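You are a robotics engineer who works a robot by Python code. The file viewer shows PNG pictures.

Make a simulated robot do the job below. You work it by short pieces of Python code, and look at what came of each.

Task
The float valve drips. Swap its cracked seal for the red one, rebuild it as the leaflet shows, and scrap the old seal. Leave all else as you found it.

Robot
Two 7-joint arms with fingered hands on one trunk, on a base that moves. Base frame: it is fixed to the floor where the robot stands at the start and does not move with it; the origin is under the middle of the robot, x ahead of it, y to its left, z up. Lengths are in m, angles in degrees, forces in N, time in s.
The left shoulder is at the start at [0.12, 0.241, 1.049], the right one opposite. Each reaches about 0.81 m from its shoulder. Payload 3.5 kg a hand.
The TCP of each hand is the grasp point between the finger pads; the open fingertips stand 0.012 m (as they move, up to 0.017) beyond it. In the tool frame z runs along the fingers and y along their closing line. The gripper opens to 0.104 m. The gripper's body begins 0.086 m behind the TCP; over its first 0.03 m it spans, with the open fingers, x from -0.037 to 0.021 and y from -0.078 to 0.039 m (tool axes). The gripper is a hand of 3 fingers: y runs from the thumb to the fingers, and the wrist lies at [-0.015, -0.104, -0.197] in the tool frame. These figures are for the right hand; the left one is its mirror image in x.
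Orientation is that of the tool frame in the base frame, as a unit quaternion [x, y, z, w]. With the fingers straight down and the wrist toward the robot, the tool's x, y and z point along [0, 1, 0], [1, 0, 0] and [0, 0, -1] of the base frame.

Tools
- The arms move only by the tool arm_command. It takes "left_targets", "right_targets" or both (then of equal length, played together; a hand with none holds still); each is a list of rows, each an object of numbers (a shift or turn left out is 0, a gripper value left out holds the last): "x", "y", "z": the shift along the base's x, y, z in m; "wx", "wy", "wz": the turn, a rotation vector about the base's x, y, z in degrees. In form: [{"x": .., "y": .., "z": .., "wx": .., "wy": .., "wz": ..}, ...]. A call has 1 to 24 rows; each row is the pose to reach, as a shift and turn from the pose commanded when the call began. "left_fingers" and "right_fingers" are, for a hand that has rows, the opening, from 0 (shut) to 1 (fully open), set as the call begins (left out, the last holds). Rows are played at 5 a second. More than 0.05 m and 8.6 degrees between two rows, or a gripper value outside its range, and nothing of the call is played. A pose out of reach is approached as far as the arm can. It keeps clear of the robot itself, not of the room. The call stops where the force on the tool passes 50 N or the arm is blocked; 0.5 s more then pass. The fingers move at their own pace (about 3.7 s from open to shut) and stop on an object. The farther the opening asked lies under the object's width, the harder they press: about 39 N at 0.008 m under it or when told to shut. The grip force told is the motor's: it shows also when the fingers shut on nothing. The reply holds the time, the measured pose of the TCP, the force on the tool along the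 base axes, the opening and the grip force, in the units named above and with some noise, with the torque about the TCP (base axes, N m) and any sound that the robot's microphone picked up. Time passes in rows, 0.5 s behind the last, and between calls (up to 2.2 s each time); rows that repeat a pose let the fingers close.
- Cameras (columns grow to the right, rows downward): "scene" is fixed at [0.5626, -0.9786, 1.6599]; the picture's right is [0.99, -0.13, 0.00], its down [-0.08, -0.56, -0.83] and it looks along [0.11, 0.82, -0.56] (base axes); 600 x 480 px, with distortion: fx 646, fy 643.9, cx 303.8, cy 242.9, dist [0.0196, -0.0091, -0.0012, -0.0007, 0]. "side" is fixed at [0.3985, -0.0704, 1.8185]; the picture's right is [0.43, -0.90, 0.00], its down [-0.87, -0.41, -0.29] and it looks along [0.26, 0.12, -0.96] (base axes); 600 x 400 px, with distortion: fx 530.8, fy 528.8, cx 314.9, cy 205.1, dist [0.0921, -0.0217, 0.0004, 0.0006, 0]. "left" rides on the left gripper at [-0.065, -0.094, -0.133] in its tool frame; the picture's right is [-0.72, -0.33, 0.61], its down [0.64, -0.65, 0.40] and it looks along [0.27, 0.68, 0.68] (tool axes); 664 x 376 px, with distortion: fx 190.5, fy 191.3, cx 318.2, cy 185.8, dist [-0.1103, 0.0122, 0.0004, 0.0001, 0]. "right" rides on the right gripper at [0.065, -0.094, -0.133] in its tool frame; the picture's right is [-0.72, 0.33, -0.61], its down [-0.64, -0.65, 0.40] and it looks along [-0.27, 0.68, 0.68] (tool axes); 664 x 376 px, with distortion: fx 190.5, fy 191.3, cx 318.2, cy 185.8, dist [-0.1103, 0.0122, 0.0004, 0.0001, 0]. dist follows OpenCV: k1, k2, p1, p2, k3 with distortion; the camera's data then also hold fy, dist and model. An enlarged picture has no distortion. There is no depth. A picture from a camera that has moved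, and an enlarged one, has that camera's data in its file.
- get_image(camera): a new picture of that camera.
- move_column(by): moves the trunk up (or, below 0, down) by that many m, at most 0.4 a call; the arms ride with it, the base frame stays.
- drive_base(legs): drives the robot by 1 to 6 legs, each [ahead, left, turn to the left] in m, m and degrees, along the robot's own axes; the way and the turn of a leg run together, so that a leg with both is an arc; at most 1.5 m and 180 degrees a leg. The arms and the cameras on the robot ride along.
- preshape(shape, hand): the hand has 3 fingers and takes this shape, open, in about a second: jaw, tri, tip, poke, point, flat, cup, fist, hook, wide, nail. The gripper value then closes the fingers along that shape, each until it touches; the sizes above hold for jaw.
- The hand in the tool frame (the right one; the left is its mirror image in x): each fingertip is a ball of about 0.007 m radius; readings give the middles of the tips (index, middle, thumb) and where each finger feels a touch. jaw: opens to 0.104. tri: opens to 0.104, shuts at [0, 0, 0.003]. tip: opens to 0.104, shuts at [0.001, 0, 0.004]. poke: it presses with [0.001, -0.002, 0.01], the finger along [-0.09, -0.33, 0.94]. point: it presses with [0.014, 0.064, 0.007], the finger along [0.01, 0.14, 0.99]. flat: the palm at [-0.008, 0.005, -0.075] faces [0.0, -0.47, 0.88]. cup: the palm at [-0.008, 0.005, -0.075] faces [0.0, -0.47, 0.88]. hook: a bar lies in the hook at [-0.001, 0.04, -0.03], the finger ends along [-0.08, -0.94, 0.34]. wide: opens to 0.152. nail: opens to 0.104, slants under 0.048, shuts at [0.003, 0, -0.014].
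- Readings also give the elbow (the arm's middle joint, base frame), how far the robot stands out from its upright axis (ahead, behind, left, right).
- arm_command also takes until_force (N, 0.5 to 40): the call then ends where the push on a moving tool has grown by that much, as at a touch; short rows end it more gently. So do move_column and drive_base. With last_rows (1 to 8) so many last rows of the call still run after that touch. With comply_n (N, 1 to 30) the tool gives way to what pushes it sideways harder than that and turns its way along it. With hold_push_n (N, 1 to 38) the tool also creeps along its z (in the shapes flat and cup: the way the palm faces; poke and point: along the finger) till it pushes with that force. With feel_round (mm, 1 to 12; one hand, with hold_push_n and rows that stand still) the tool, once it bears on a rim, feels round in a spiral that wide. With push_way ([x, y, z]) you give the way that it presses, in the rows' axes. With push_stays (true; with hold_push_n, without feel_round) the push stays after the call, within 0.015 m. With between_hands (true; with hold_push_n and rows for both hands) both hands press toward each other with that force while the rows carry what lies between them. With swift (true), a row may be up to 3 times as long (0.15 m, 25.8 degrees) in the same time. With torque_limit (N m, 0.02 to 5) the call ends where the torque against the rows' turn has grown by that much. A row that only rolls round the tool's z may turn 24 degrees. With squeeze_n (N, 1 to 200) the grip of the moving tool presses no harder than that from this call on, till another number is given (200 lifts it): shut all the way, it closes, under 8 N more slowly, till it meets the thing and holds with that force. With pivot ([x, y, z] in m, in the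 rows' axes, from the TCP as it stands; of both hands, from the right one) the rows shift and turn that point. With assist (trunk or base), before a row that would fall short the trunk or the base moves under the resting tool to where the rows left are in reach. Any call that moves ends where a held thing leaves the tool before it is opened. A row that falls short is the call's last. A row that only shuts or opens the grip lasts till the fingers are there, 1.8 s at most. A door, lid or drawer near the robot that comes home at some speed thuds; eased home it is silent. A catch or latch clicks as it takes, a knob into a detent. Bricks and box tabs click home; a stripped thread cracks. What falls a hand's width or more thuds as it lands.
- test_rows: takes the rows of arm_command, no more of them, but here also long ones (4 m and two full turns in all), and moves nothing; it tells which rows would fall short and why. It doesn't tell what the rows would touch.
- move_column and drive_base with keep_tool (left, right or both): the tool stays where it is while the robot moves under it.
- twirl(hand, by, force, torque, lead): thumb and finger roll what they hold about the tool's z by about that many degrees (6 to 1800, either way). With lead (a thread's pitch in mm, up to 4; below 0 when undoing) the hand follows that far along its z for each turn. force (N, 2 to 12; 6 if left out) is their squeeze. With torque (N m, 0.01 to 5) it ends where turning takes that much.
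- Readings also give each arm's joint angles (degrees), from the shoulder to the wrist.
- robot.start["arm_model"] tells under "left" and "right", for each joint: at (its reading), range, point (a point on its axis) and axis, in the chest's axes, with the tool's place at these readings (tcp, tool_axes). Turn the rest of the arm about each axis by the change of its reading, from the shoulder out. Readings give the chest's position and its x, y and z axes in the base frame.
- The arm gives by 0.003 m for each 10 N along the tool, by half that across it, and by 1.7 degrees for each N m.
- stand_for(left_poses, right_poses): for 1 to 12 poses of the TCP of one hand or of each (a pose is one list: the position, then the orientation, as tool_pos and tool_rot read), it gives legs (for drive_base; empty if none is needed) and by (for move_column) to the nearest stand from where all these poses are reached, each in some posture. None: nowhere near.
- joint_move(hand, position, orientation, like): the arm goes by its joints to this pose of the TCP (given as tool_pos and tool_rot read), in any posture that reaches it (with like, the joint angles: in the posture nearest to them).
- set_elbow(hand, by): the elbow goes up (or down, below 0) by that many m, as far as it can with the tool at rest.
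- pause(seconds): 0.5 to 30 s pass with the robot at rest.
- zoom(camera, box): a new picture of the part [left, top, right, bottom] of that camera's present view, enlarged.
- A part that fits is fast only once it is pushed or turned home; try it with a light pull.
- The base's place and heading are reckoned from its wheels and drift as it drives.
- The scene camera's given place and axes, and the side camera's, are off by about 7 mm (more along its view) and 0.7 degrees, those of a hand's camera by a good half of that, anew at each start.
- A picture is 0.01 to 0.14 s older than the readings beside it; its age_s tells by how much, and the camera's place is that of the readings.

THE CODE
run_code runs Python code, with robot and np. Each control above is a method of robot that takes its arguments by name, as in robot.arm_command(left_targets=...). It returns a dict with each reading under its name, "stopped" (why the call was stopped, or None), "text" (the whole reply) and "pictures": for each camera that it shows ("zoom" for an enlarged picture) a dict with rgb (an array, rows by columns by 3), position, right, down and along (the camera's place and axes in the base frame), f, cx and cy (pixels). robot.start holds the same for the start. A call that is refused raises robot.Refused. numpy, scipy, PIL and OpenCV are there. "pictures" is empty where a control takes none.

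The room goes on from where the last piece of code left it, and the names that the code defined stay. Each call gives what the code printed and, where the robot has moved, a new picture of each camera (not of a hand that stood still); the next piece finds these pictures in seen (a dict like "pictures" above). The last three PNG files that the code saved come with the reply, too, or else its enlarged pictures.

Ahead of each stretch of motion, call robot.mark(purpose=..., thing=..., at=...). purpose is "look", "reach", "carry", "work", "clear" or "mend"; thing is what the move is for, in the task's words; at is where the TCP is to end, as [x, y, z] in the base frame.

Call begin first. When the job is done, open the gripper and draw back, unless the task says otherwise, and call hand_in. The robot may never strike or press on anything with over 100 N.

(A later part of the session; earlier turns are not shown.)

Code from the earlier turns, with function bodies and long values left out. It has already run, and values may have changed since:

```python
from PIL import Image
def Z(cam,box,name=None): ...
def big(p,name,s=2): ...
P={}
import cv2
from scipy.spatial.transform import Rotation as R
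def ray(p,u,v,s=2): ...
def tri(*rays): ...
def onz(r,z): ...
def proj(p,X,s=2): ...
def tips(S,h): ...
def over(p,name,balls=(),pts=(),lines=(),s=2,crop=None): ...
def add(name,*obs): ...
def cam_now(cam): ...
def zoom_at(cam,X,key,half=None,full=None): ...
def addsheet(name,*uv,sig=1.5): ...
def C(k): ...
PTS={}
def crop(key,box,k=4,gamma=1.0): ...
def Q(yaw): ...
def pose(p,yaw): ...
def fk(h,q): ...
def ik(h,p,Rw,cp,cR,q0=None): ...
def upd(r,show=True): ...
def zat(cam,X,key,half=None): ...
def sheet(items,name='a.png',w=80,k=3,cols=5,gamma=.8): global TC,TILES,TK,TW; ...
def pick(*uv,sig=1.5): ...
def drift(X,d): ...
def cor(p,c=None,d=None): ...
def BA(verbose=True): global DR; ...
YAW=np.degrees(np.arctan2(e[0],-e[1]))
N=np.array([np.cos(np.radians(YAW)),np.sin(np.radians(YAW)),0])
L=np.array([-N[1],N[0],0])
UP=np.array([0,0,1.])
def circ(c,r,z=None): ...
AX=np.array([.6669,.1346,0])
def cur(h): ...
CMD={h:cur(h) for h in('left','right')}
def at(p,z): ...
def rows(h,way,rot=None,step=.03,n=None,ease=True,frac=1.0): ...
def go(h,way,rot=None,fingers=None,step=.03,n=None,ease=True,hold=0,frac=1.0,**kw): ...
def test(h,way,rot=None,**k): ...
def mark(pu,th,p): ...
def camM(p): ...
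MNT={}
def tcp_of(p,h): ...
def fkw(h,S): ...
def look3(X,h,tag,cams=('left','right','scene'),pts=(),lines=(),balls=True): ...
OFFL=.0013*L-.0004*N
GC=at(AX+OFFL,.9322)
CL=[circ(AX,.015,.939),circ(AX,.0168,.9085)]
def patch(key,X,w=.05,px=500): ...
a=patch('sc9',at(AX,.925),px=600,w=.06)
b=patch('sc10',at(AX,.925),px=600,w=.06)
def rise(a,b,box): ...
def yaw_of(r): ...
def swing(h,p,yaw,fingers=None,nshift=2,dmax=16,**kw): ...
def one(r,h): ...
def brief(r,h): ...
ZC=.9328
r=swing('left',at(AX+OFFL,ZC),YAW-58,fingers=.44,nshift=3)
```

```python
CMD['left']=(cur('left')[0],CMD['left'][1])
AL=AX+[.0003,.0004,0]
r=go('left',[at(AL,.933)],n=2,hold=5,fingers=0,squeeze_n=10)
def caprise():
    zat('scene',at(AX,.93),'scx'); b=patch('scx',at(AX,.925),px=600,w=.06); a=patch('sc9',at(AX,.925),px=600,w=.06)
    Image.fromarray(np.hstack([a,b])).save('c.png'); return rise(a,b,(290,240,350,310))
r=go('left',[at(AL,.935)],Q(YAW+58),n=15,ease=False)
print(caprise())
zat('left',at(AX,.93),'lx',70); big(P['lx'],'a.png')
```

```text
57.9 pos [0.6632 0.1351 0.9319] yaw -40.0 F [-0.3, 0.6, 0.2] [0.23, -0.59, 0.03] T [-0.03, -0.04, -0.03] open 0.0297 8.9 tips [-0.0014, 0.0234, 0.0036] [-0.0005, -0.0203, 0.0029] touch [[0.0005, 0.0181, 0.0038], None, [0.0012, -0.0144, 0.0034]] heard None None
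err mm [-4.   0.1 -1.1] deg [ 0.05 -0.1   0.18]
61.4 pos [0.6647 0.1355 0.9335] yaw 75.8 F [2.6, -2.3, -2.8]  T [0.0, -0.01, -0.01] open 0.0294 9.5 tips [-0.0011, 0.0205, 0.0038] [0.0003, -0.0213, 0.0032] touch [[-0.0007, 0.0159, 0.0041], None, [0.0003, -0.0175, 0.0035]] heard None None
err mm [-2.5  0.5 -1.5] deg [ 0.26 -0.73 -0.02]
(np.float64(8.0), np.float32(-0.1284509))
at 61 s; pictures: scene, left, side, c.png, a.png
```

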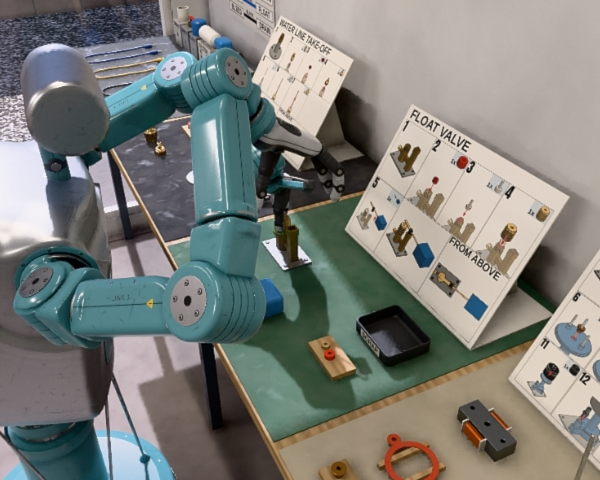

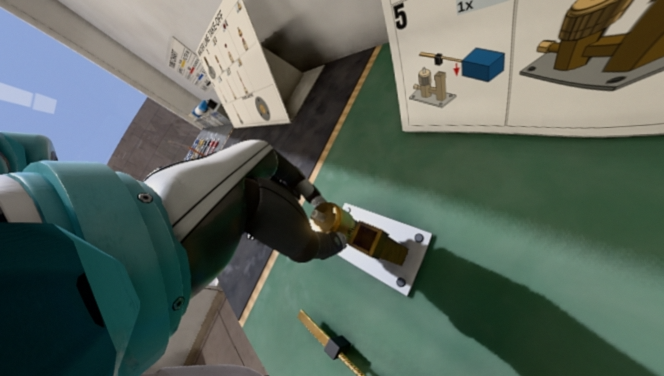

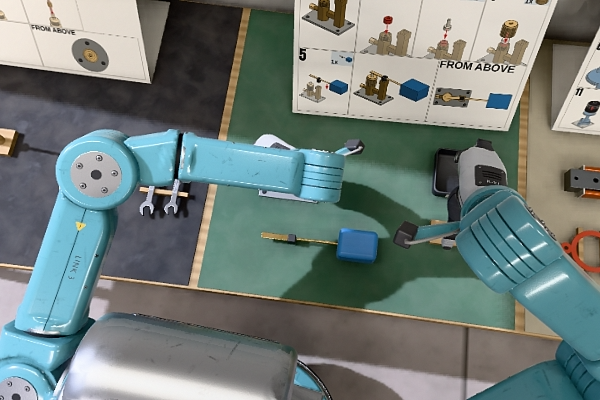

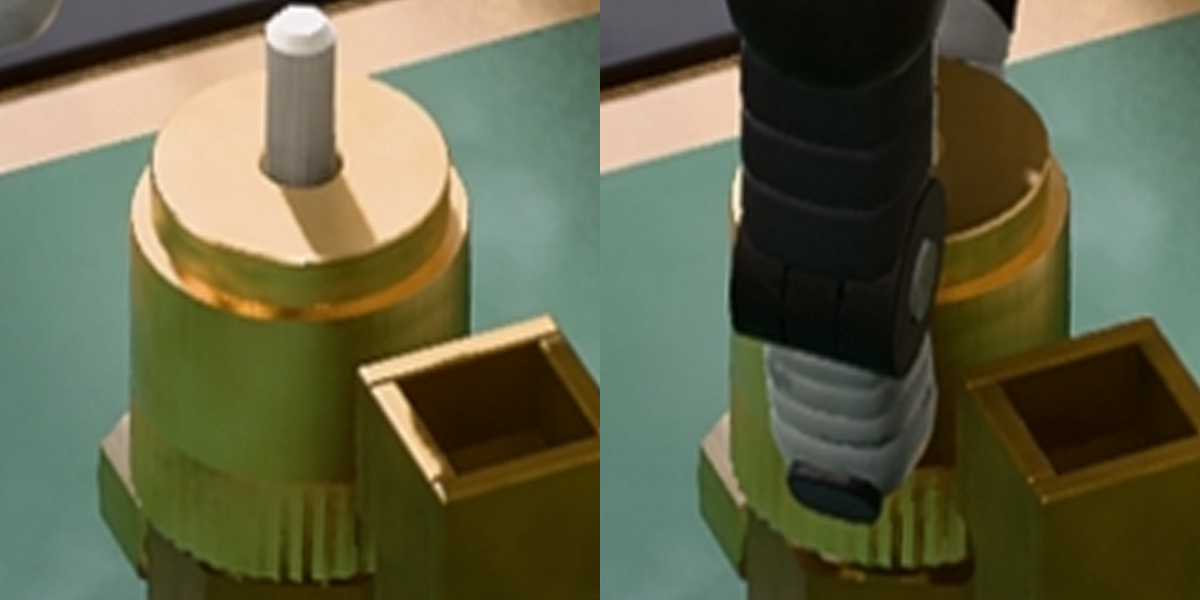

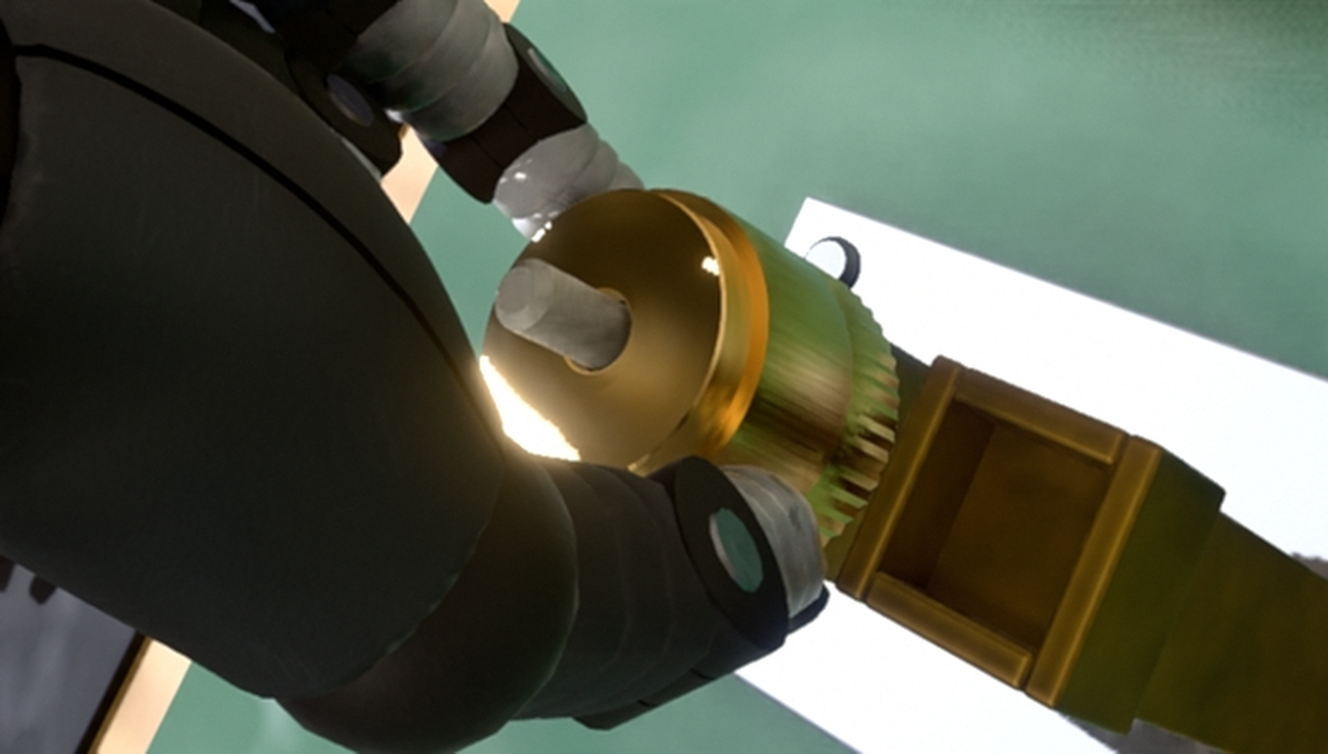

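```python
CMD['left']=(np.array([.6638,.1357,.9343]),CMD['left'][1])
AL=np.array([.6665,.1346,0])
def R6(L_): return [dict(zip(('x','y','z','wx','wy','wz'),map(float,q))) for q in L_]
def back(h,p,yaw,fingers=.44):
    p0,r0=CMD[h]; dy=yaw-yaw_of(r0); d=np.array(p)-p0
    w=np.array([4,8,13,16,17,17,16,13,8,4.]); a=np.cumsum(w)/w.sum()*dy
    rw=[np.zeros(6)]+[np.r_[d*min(1,(i+1)/2),0,0,b] for i,b in enumerate(a)]
    r=upd(robot.arm_command(**{h+'_targets':R6(rw),h+'_fingers':fingers}),False); one(r,h); assert not r['stopped']; CMD[h]=(np.array(p,float),Q(yaw)); return r
def stroke(h,yaw,dz,sq=10,close=True,**kw):
    p0,r0=CMD[h]; dy=yaw-yaw_of(r0); n=int(np.ceil(abs(dy)/8.4))+1
    w=np.ones(n); w[0]=w[-1]=.5; a=np.cumsum(w)/w.sum()
    rw=[np.zeros(6)]*(2 if close else 0)+[np.r_[0,0,dz*b,0,0,dy*b] for b in a]
    r=upd(robot.arm_command(**{h+'_targets':R6(rw),h+'_fingers':0},squeeze_n=sq,**kw),False); brief(r,h)
    CMD[h]=(p0+[0,0,dz],Q(yaw)) if not r['stopped'] else (at(p0,cur(h)[0][2]),Q(yaw_of(cur(h)[1]))); return r
back('left',at(AL,.9330),YAW-58); print(caprise())
r=stroke('left',YAW+58,.0025); caprise()
```

```text
65.8 pos [0.6655 0.1333 0.9319] yaw -40.2 F [0.2, 0.3, 0.3]  T [-0.01, -0.01, 0.03] open 0.0443 0.0 tips [-0.0009, 0.029, 0.0037] [0.0, -0.0311, 0.0032] touch None heard None None
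(np.float64(1.5), np.float32(0.9648305))
70.5 pos [0.6669 0.1352 0.9321] yaw 76.0 F [0.7, 2.7, -3.3]  T [0.01, -0.05, -0.05] open 0.0265 9.8 tips [-0.0002, 0.02, 0.004] [-0.0002, -0.0231, 0.0027] touch [[0.0003, 0.016, 0.0038], None, [0.0001, -0.0175, 0.0033]] heard None None
at 70 s; pictures: scene, left, side, c.png
```

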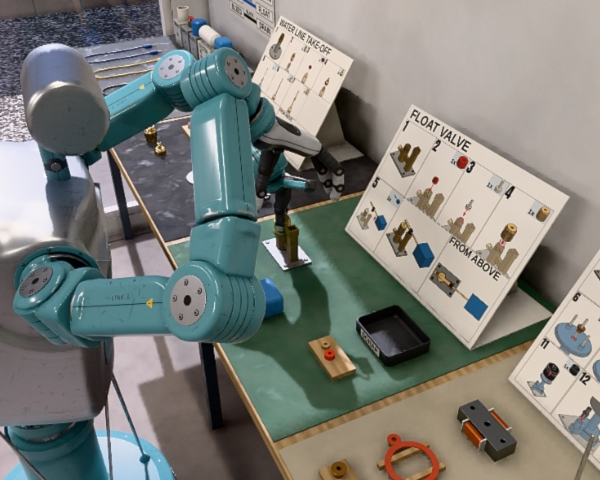

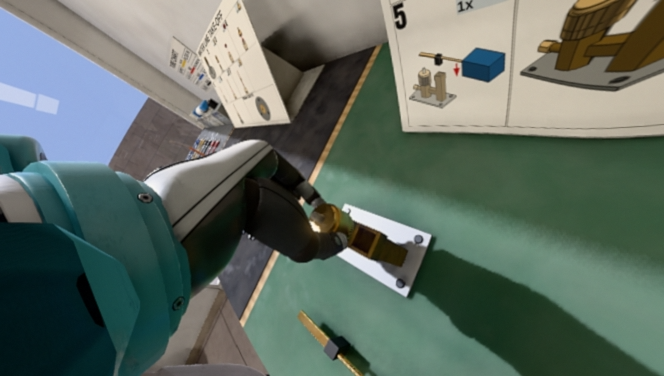

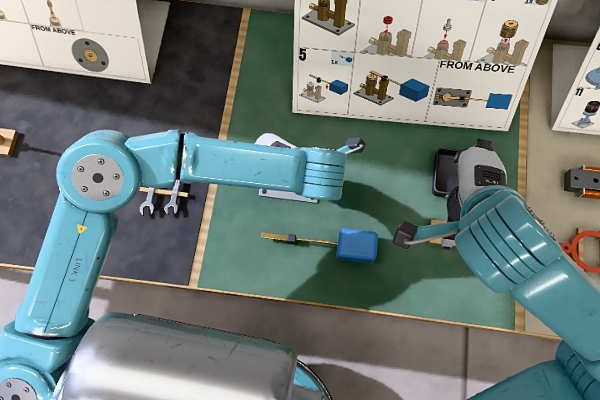

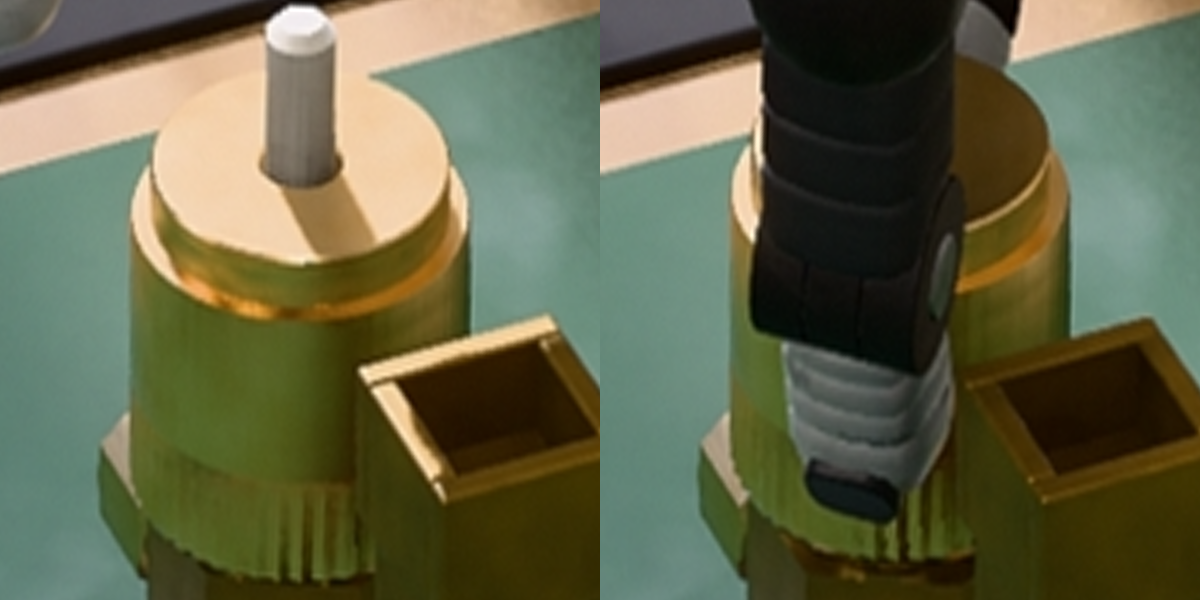

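```python
AL=np.array([.6667,.1353,0]); zc=.9345
for i in range(3):
    back('left',at(AL,zc),YAW-58); print('rise',caprise())
    r=stroke('left',YAW+58,.0028); zc+=.0008
    if r['stopped'] or r.get('heard') or r['left_ft_force'][2]>-1.7: break
caprise()
```

```text
74.6 pos [0.6667 0.1347 0.9335] yaw -40.1 F [0.8, -1.4, -0.3]  T [-0.01, 0.01, -0.01] open 0.0452 0.0 tips [-0.0003, 0.0292, 0.0038] [0.0002, -0.0309, 0.0023] touch None heard None None
rise (np.float64(2.3000000000000003), np.float32(0.935024))
79.2 pos [0.666  0.1365 0.9362] yaw 75.8 F [-2.9, 3.4, -5.8]  T [0.0, -0.01, -0.03] open 0.0266 9.8 tips [-0.0007, 0.0206, 0.0037] [0.0006, -0.0232, 0.0027] touch [[0.001, 0.0146, 0.0043], None, [0.0001, -0.0182, 0.0036]] heard None None
83.5 pos [0.6668 0.1349 0.9352] yaw -40.4 F [0.0, 0.4, 0.1]  T [-0.03, -0.01, 0.0] open 0.0465 0.2 tips [-0.0001, 0.0299, 0.0033] [-0.0005, -0.0316, 0.0038] touch None heard None None
rise (np.float64(3.0), np.float32(0.89696765))
88.2 pos [0.6649 0.1353 0.9362] yaw 75.9 F [-3.3, 0.9, -3.0]  T [0.01, 0.01, -0.01] open 0.0269 10.1 tips [0.0002, 0.0208, 0.0032] [-0.0012, -0.0233, 0.0032] touch [[0.0001, 0.0162, 0.0044], None, [-0.0011, -0.0175, 0.0033]] heard None None
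92.8 pos [0.6657 0.132  0.9364] yaw -40.6 F [0.2, 0.3, 0.5]  T [-0.03, -0.02, -0.01] open 0.0439 0.1 tips [-0.0003, 0.03, 0.0041] [-0.0012, -0.0309, 0.0032] touch None heard None None
rise (np.float64(3.7), np.float32(0.87802625))
97.3 pos [0.6665 0.1354 0.9373] yaw 75.6 F [0.0, 1.0, -3.7]  T [0.04, -0.03, -0.02] open 0.0244 9.9 tips [0.0006, 0.0187, 0.0039] [0.0002, -0.0242, 0.0029] touch [[0.0008, 0.0155, 0.0043], None, [-0.0014, -0.0178, 0.0037]] heard None None
at 97 s; pictures: scene, left, side, c.png
```

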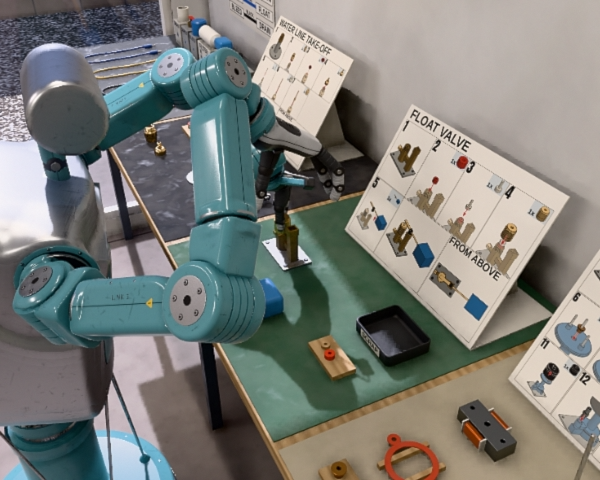

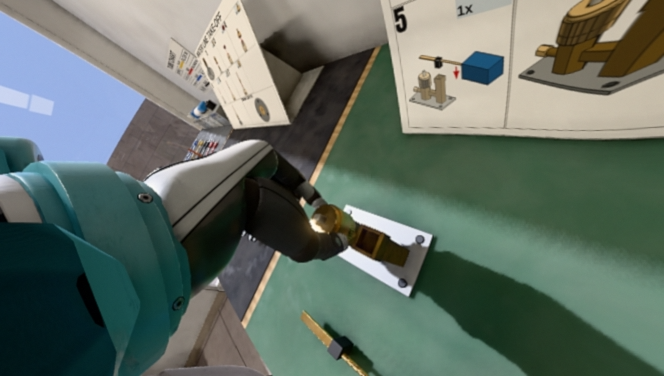

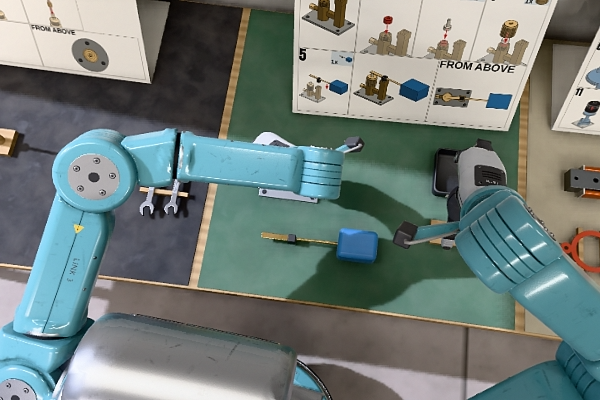

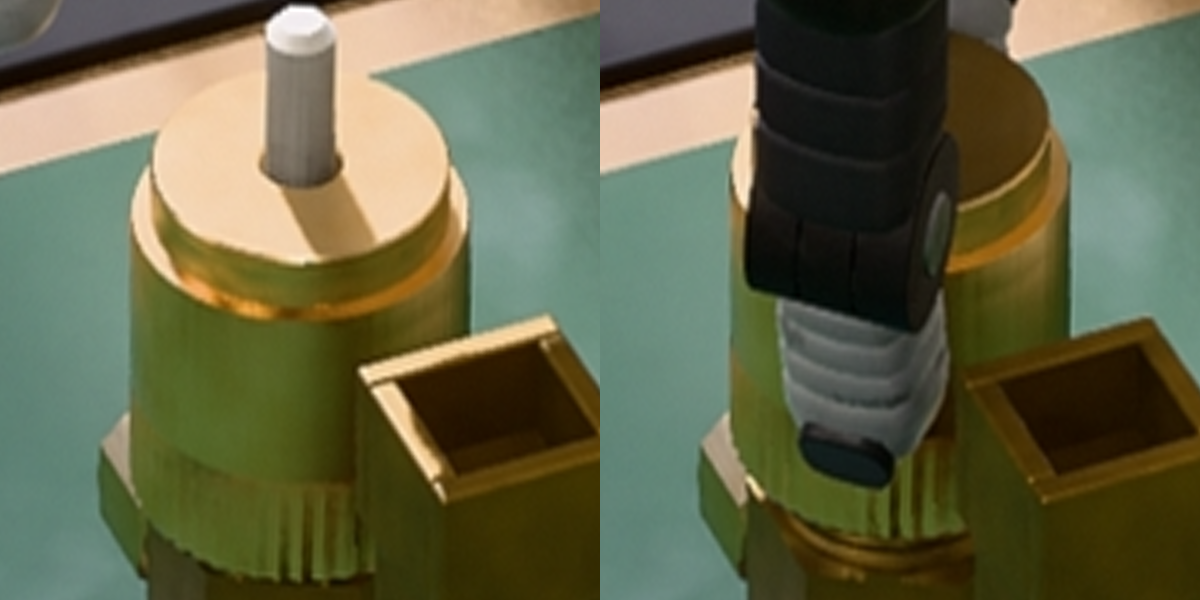

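```python
for i in range(3):
    back('left',at(AL,zc),YAW-58); print('rise',caprise())
    r=stroke('left',YAW+58,.0028); zc+=.00075
    if r['stopped'] or r.get('heard') or r['left_ft_force'][2]>-1.7: break
caprise()
```

```text
101.0 pos [0.6668 0.1334 0.9357] yaw -40.1 F [0.0, -0.2, -0.1]  T [-0.01, -0.04, 0.02] open 0.0435 0.0 tips [-0.0001, 0.0307, 0.0056] [0.0004, -0.0309, 0.0029] touch None heard None None
rise (np.float64(4.5), np.float32(0.8601133))
105.3 pos [0.6675 0.1351 0.938 ] yaw 75.6 F [-0.9, 0.4, -6.0]  T [-0.01, -0.01, -0.01] open 0.0274 9.7 tips [0.0001, 0.0199, 0.0039] [0.0001, -0.022, 0.0029] touch [[-0.0012, 0.0165, 0.0042], None, [0.0014, -0.0184, 0.0029]] heard None None
110.2 pos [0.6671 0.1353 0.9365] yaw -40.2 F [0.2, 0.2, 0.4]  T [-0.04, -0.03, -0.04] open 0.0477 0.1 tips [0.0003, 0.0294, 0.0035] [-0.0001, -0.0307, 0.0031] touch None heard None None
rise (np.float64(5.1000000000000005), np.float32(0.864053))
115.0 pos [0.6651 0.134  0.9409] yaw 76.1 F [-1.2, -0.5, -0.3]  T [0.0, 0.03, -0.01] open 0.0297 9.6 tips [-0.0001, 0.0196, 0.003] [-0.0014, -0.0223, 0.0023] touch [[-0.0005, 0.0154, 0.0026], None, [-0.0007, -0.0168, 0.0027]] heard None None
at 115 s; pictures: scene, left, side, c.png
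```

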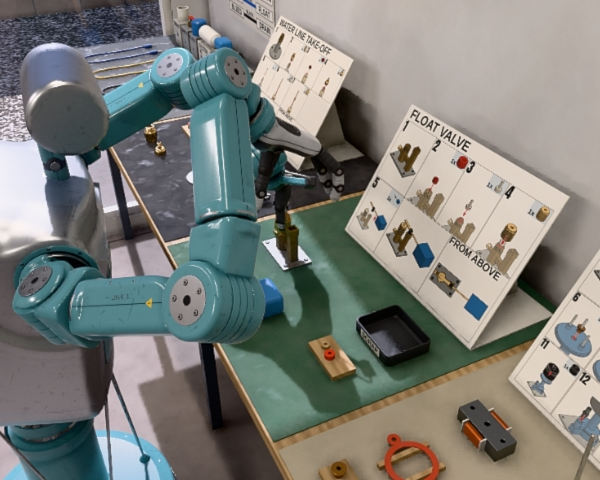

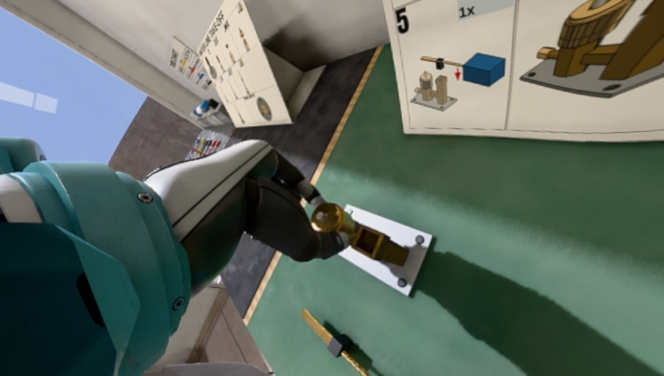

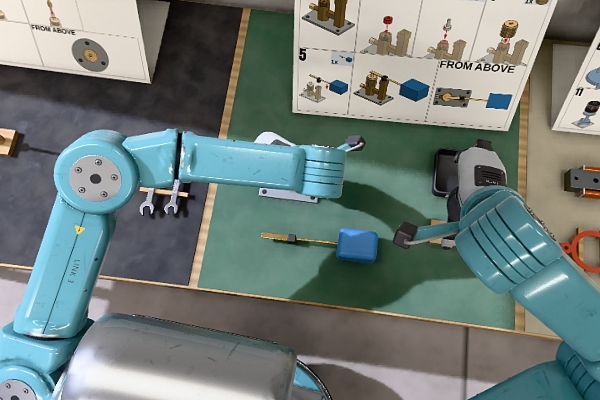

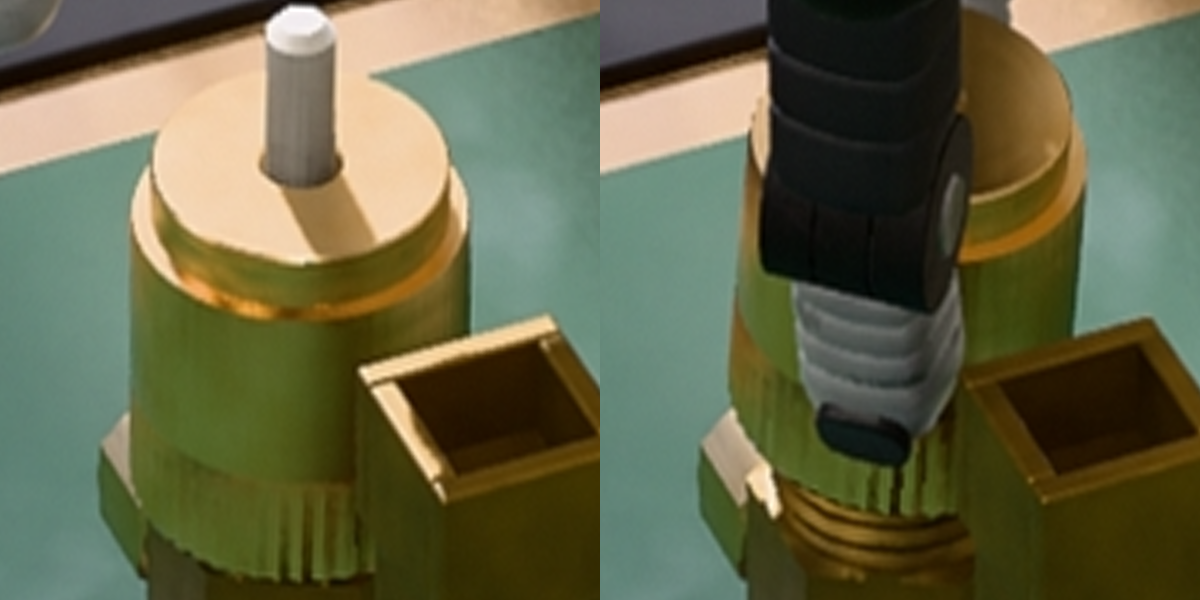

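```python
MNT['left']=(np.array([-.0649,-.0939,-.1328]),MNT['left'][1]); MNT['right']=(np.array([.0649,-.0939,-.1328]),MNT['right'][1])
Mr=MNT['right'][1]; Ml=np.diag([-1,1,1])@MNT['left'][1]@np.diag([-1,1,1]); Mm=R.from_matrix([Mr,Ml]).mean().as_matrix()
MNT['right']=(MNT['right'][0],Mm); MNT['left']=(MNT['left'][0],np.diag([-1,1,1])@Mm@np.diag([-1,1,1]))
def settled(h):
    a,b=tcp_of(cam_now(h),h); print(h,'settled',a,'yaw %.1f'%yaw_of(b),'z',b.apply([0,0,1]),'CMD',CMD[h][0]); return a,b
settled('left')
look3(at(AX,.935),'left','12',lines=[circ(AX,.015,.9465),circ(AX,.0168,.916),circ(AX,.0033,.953)],balls=False,pts=[PTS['rimFL'],PTS['rimFR']])
```

```text
left settled [0.6671 0.1332 0.9389] yaw 75.9 z [ 0.0033 -0.0018 -1.    ] CMD [0.6667 0.1353 0.9405]
at 115 s; pictures: a.png, b.png, c.png
```

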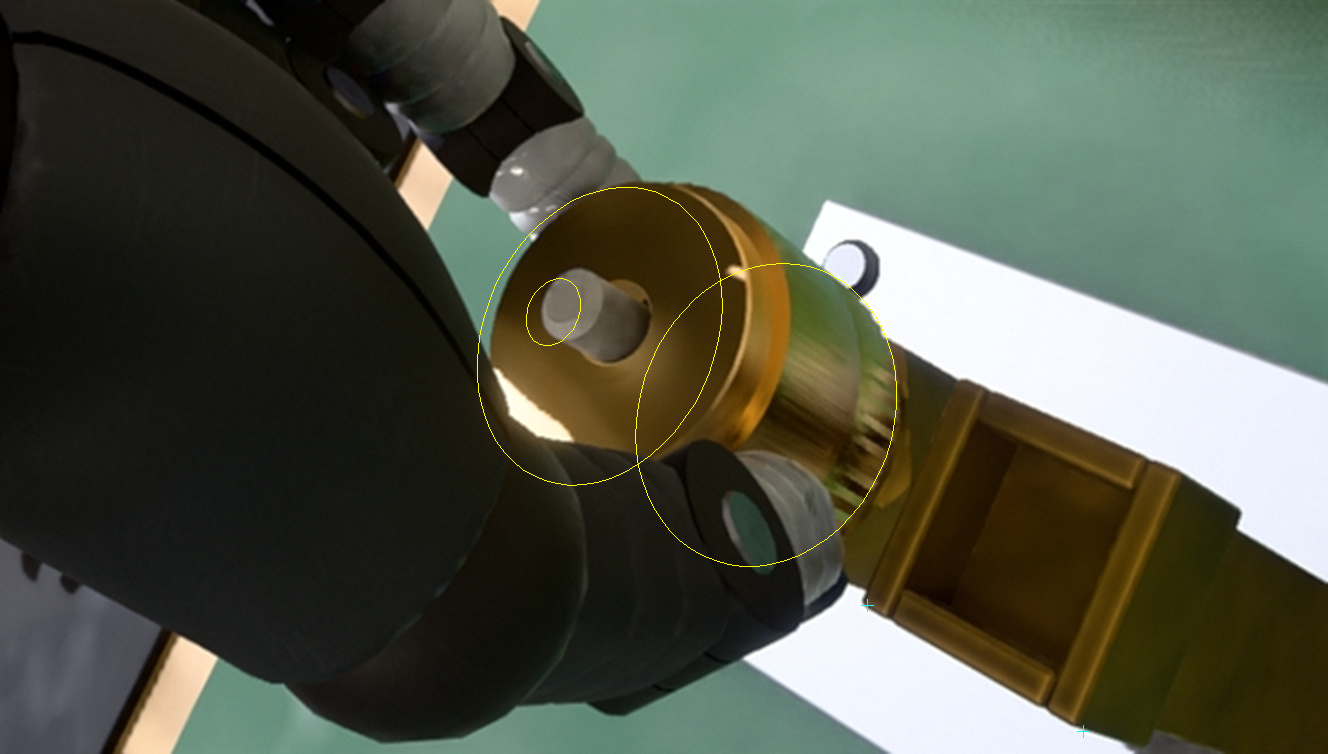

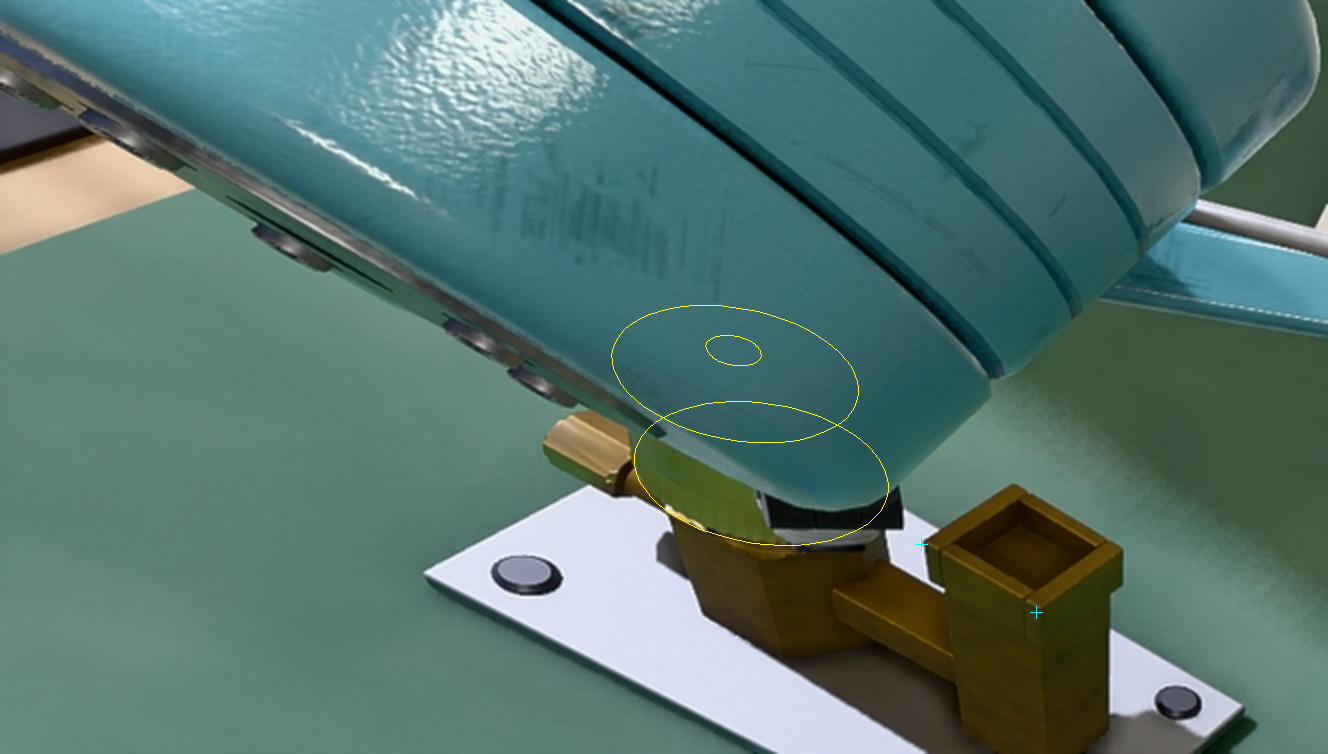

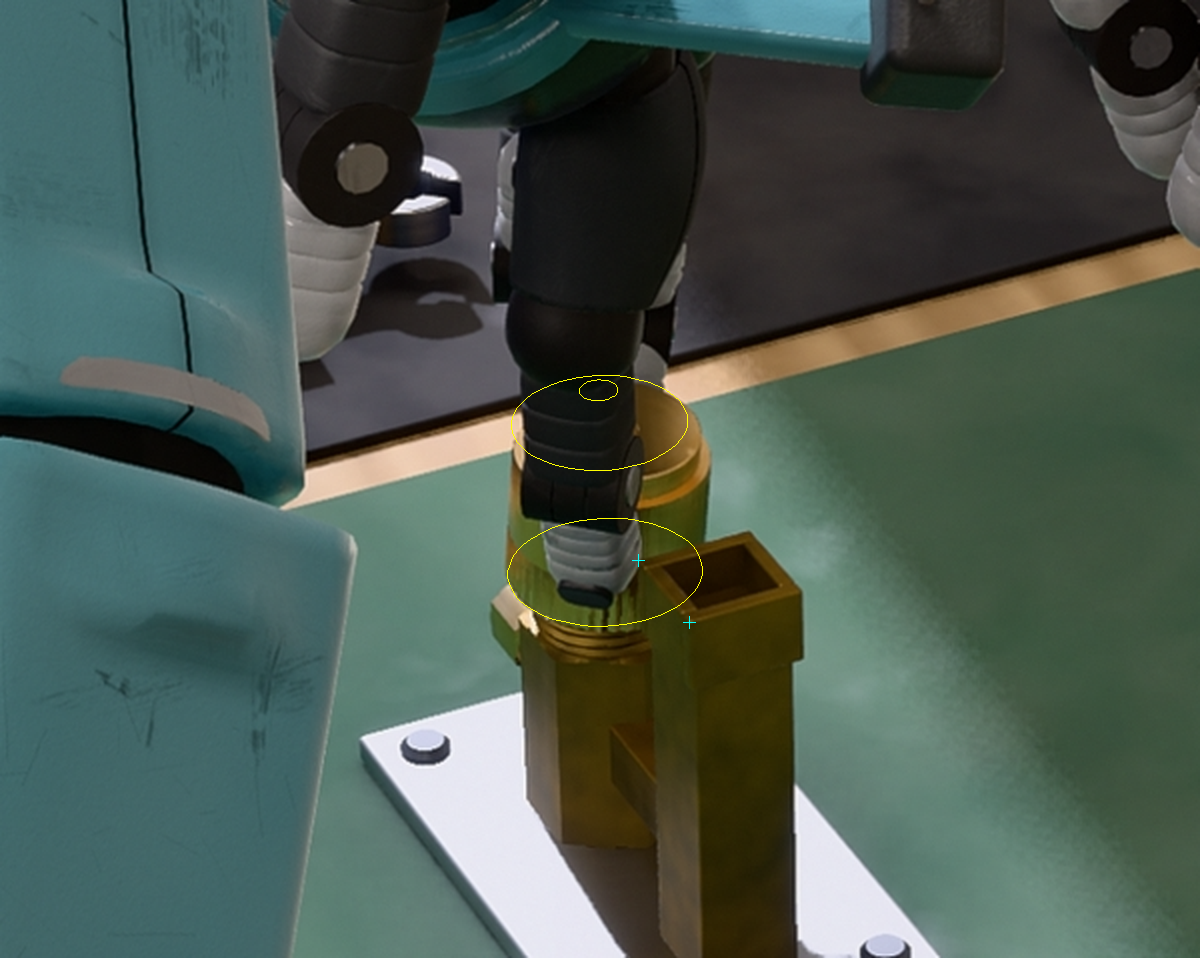

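```python
AL2=AL+[-.0015,.0007,0]
mark('carry','cap',at(AL2,.99))
r=go('left',[at(AL2,.942),at(AL2,.956)],n=5)
settled('left')
look3(at(AX,.94),'left','13',cams=('left','scene'),balls=False)
```

```text
116.4 pos [0.666  0.1348 0.9546] yaw 76.0 F [0.3, 0.2, -0.9]  T [0.01, 0.03, 0.02] open 0.0289 10.4 tips [-0.0005, 0.0209, 0.0044] [-0.0013, -0.0226, 0.003] touch [[-0.0011, 0.0157, 0.004], None, [-0.001, -0.017, 0.0024]] heard None None
err mm [ 0.8 -1.2 -1.4] deg [-0.01 -0.11  0.21]
left settled [0.6663 0.1346 0.9547] yaw 75.8 z [ 0.0019 -0.0006 -1.    ] CMD [0.6652 0.136  0.956 ]
at 116 s; pictures: scene, left, side, a.png, b.png
```

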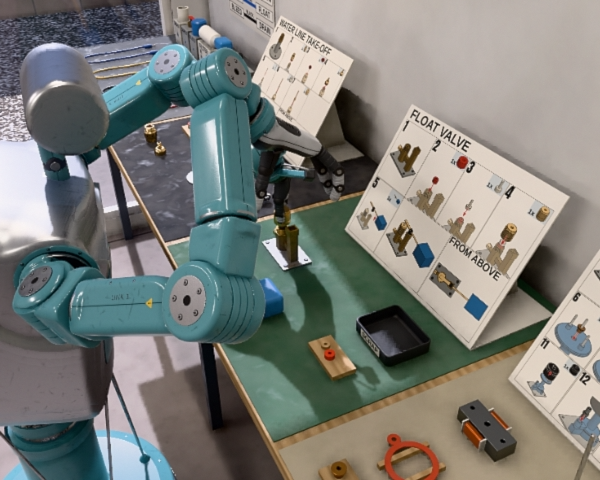

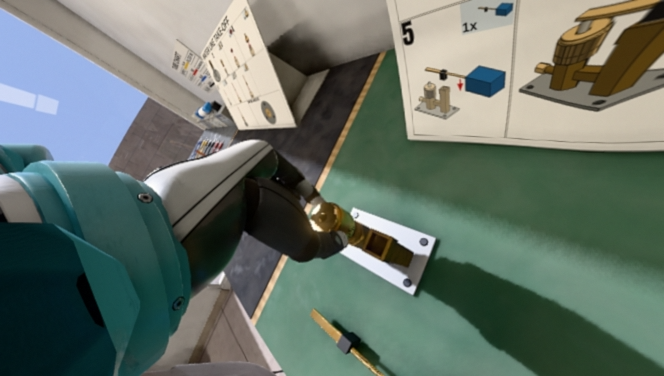

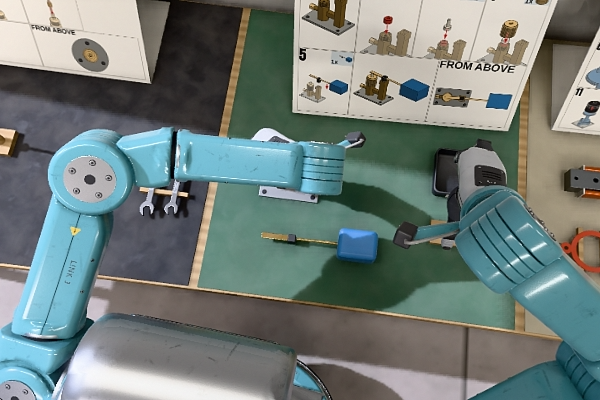

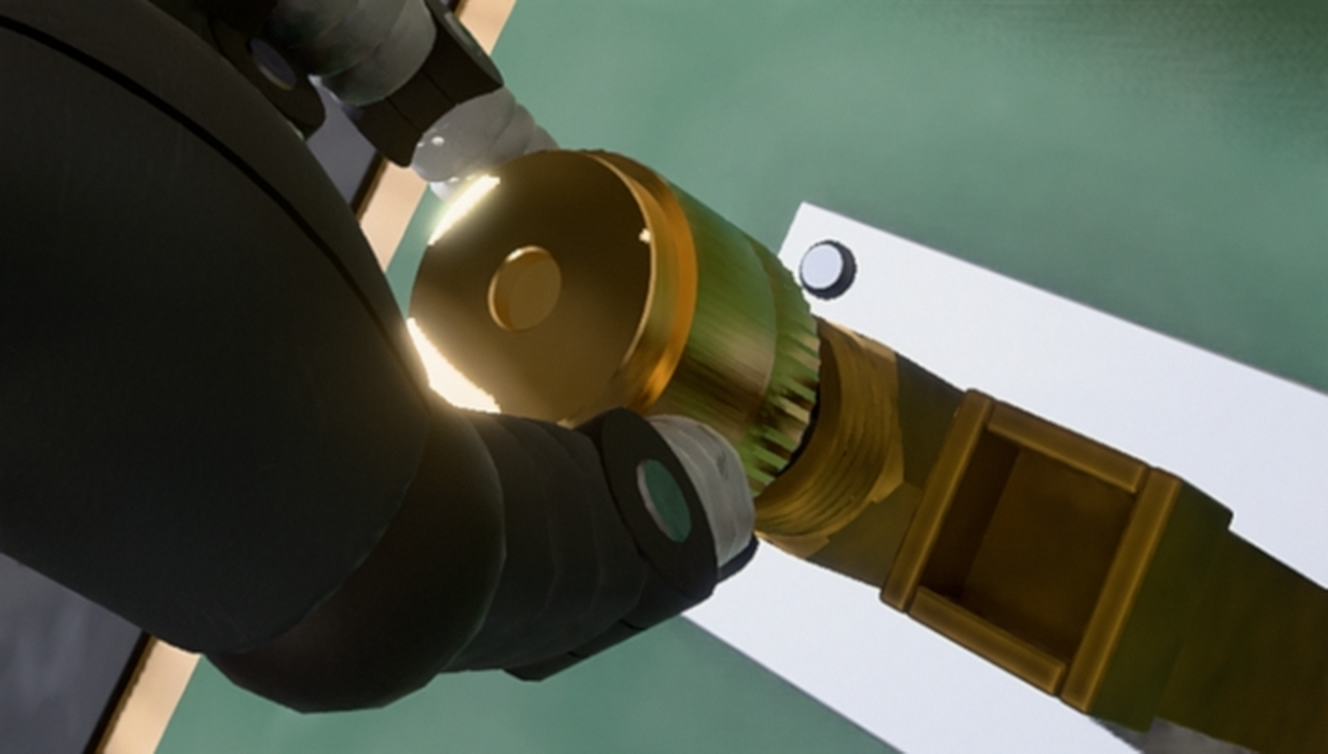

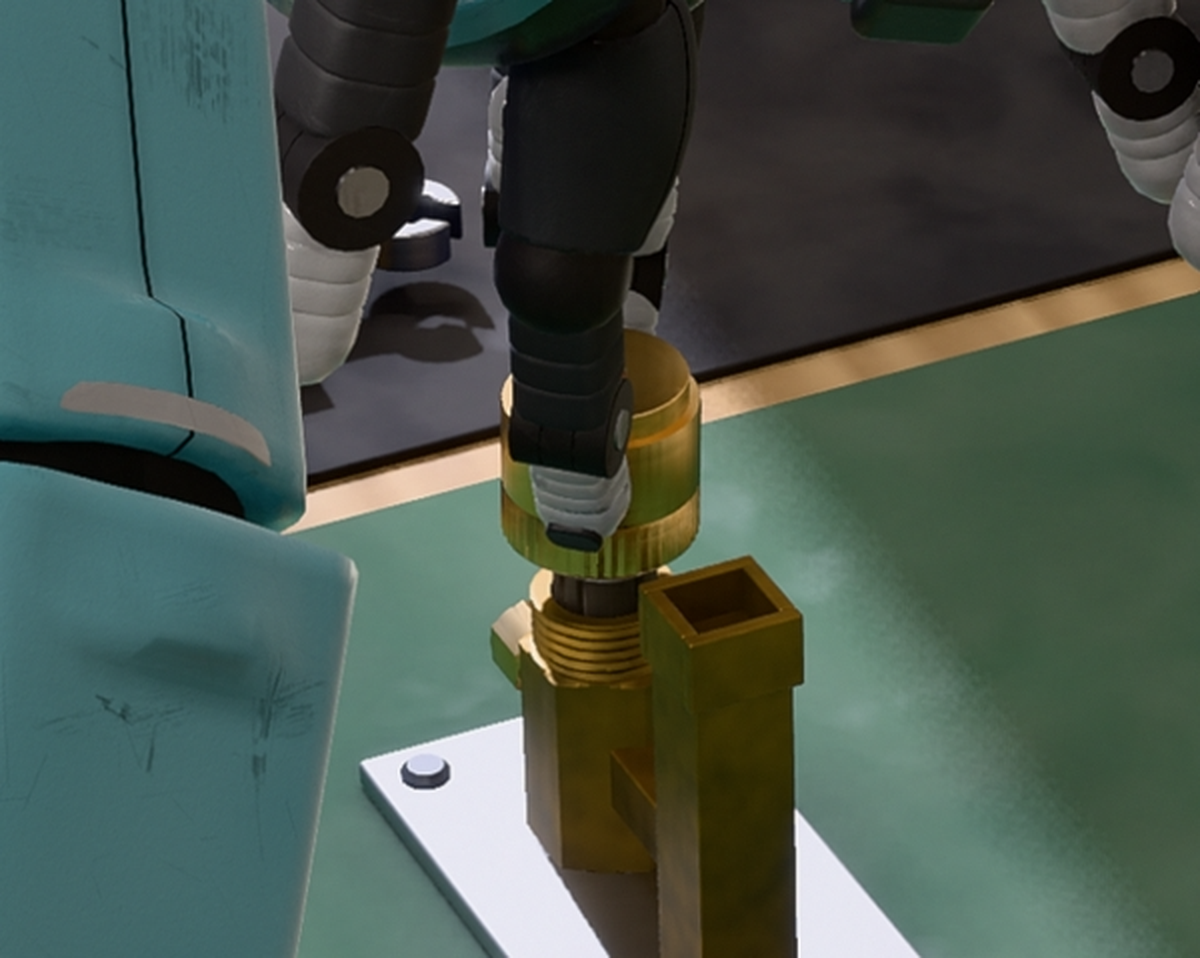

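```python
PARK=at(AX+.195*L+.04*N,.985)
mark('carry','cap',PARK)
p0,r0=CMD['left']
way=[at(AL2,.975),at(AL2+.002*L,.995),at(AX+.06*L+.01*N,1.005),PARK]
rw=rows('left',way,None,n=18); dy=YAW-30-yaw_of(r0)
w=np.r_[np.zeros(3),.3,.7,np.ones(11),.7,.3]; 
for q,a in zip(rw,np.cumsum(w)/w.sum()): q['wz']=float(dy*a)
print(robot.test_rows(left_targets=rw)['text'], [ (round(q['z'],3),round(q['y'],3)) for q in rw[:8]])
r=upd(robot.arm_command(left_targets=rw),False); brief(r,'left'); CMD['left']=(PARK,Q(YAW-30))
look3(at(AX,.93),'right','14',cams=('left','side','scene'),balls=False); zat('right',at(AX,.93),'ri14')
```

```text
every row is in reach
left fingertips at the last pose, as now bent (base frame): [[0.666, 0.327, 0.98], [0.644, 0.34, 1.043], [0.624, 0.335, 0.981]] [(0.008, 0.0), (0.017, 0.0), (0.03, 0.001), (0.04, 0.002), (0.044, 0.011), (0.047, 0.027), (0.049, 0.046), (0.049, 0.064)]
120.6 pos [0.6443 0.3318 0.9838] yaw -12.0 F [0.4, 0.5, -1.4]  T [0.0, 0.0, -0.01] open 0.0308 9.8 tips [-0.0003, 0.0207, 0.004] [0.0002, -0.0222, 0.0016] touch [[-0.0005, 0.0163, 0.0043], None, [-0.0007, -0.0175, 0.0019]] heard None None
at 121 s; pictures: scene, left, side, a.png, b.png, c.png
```

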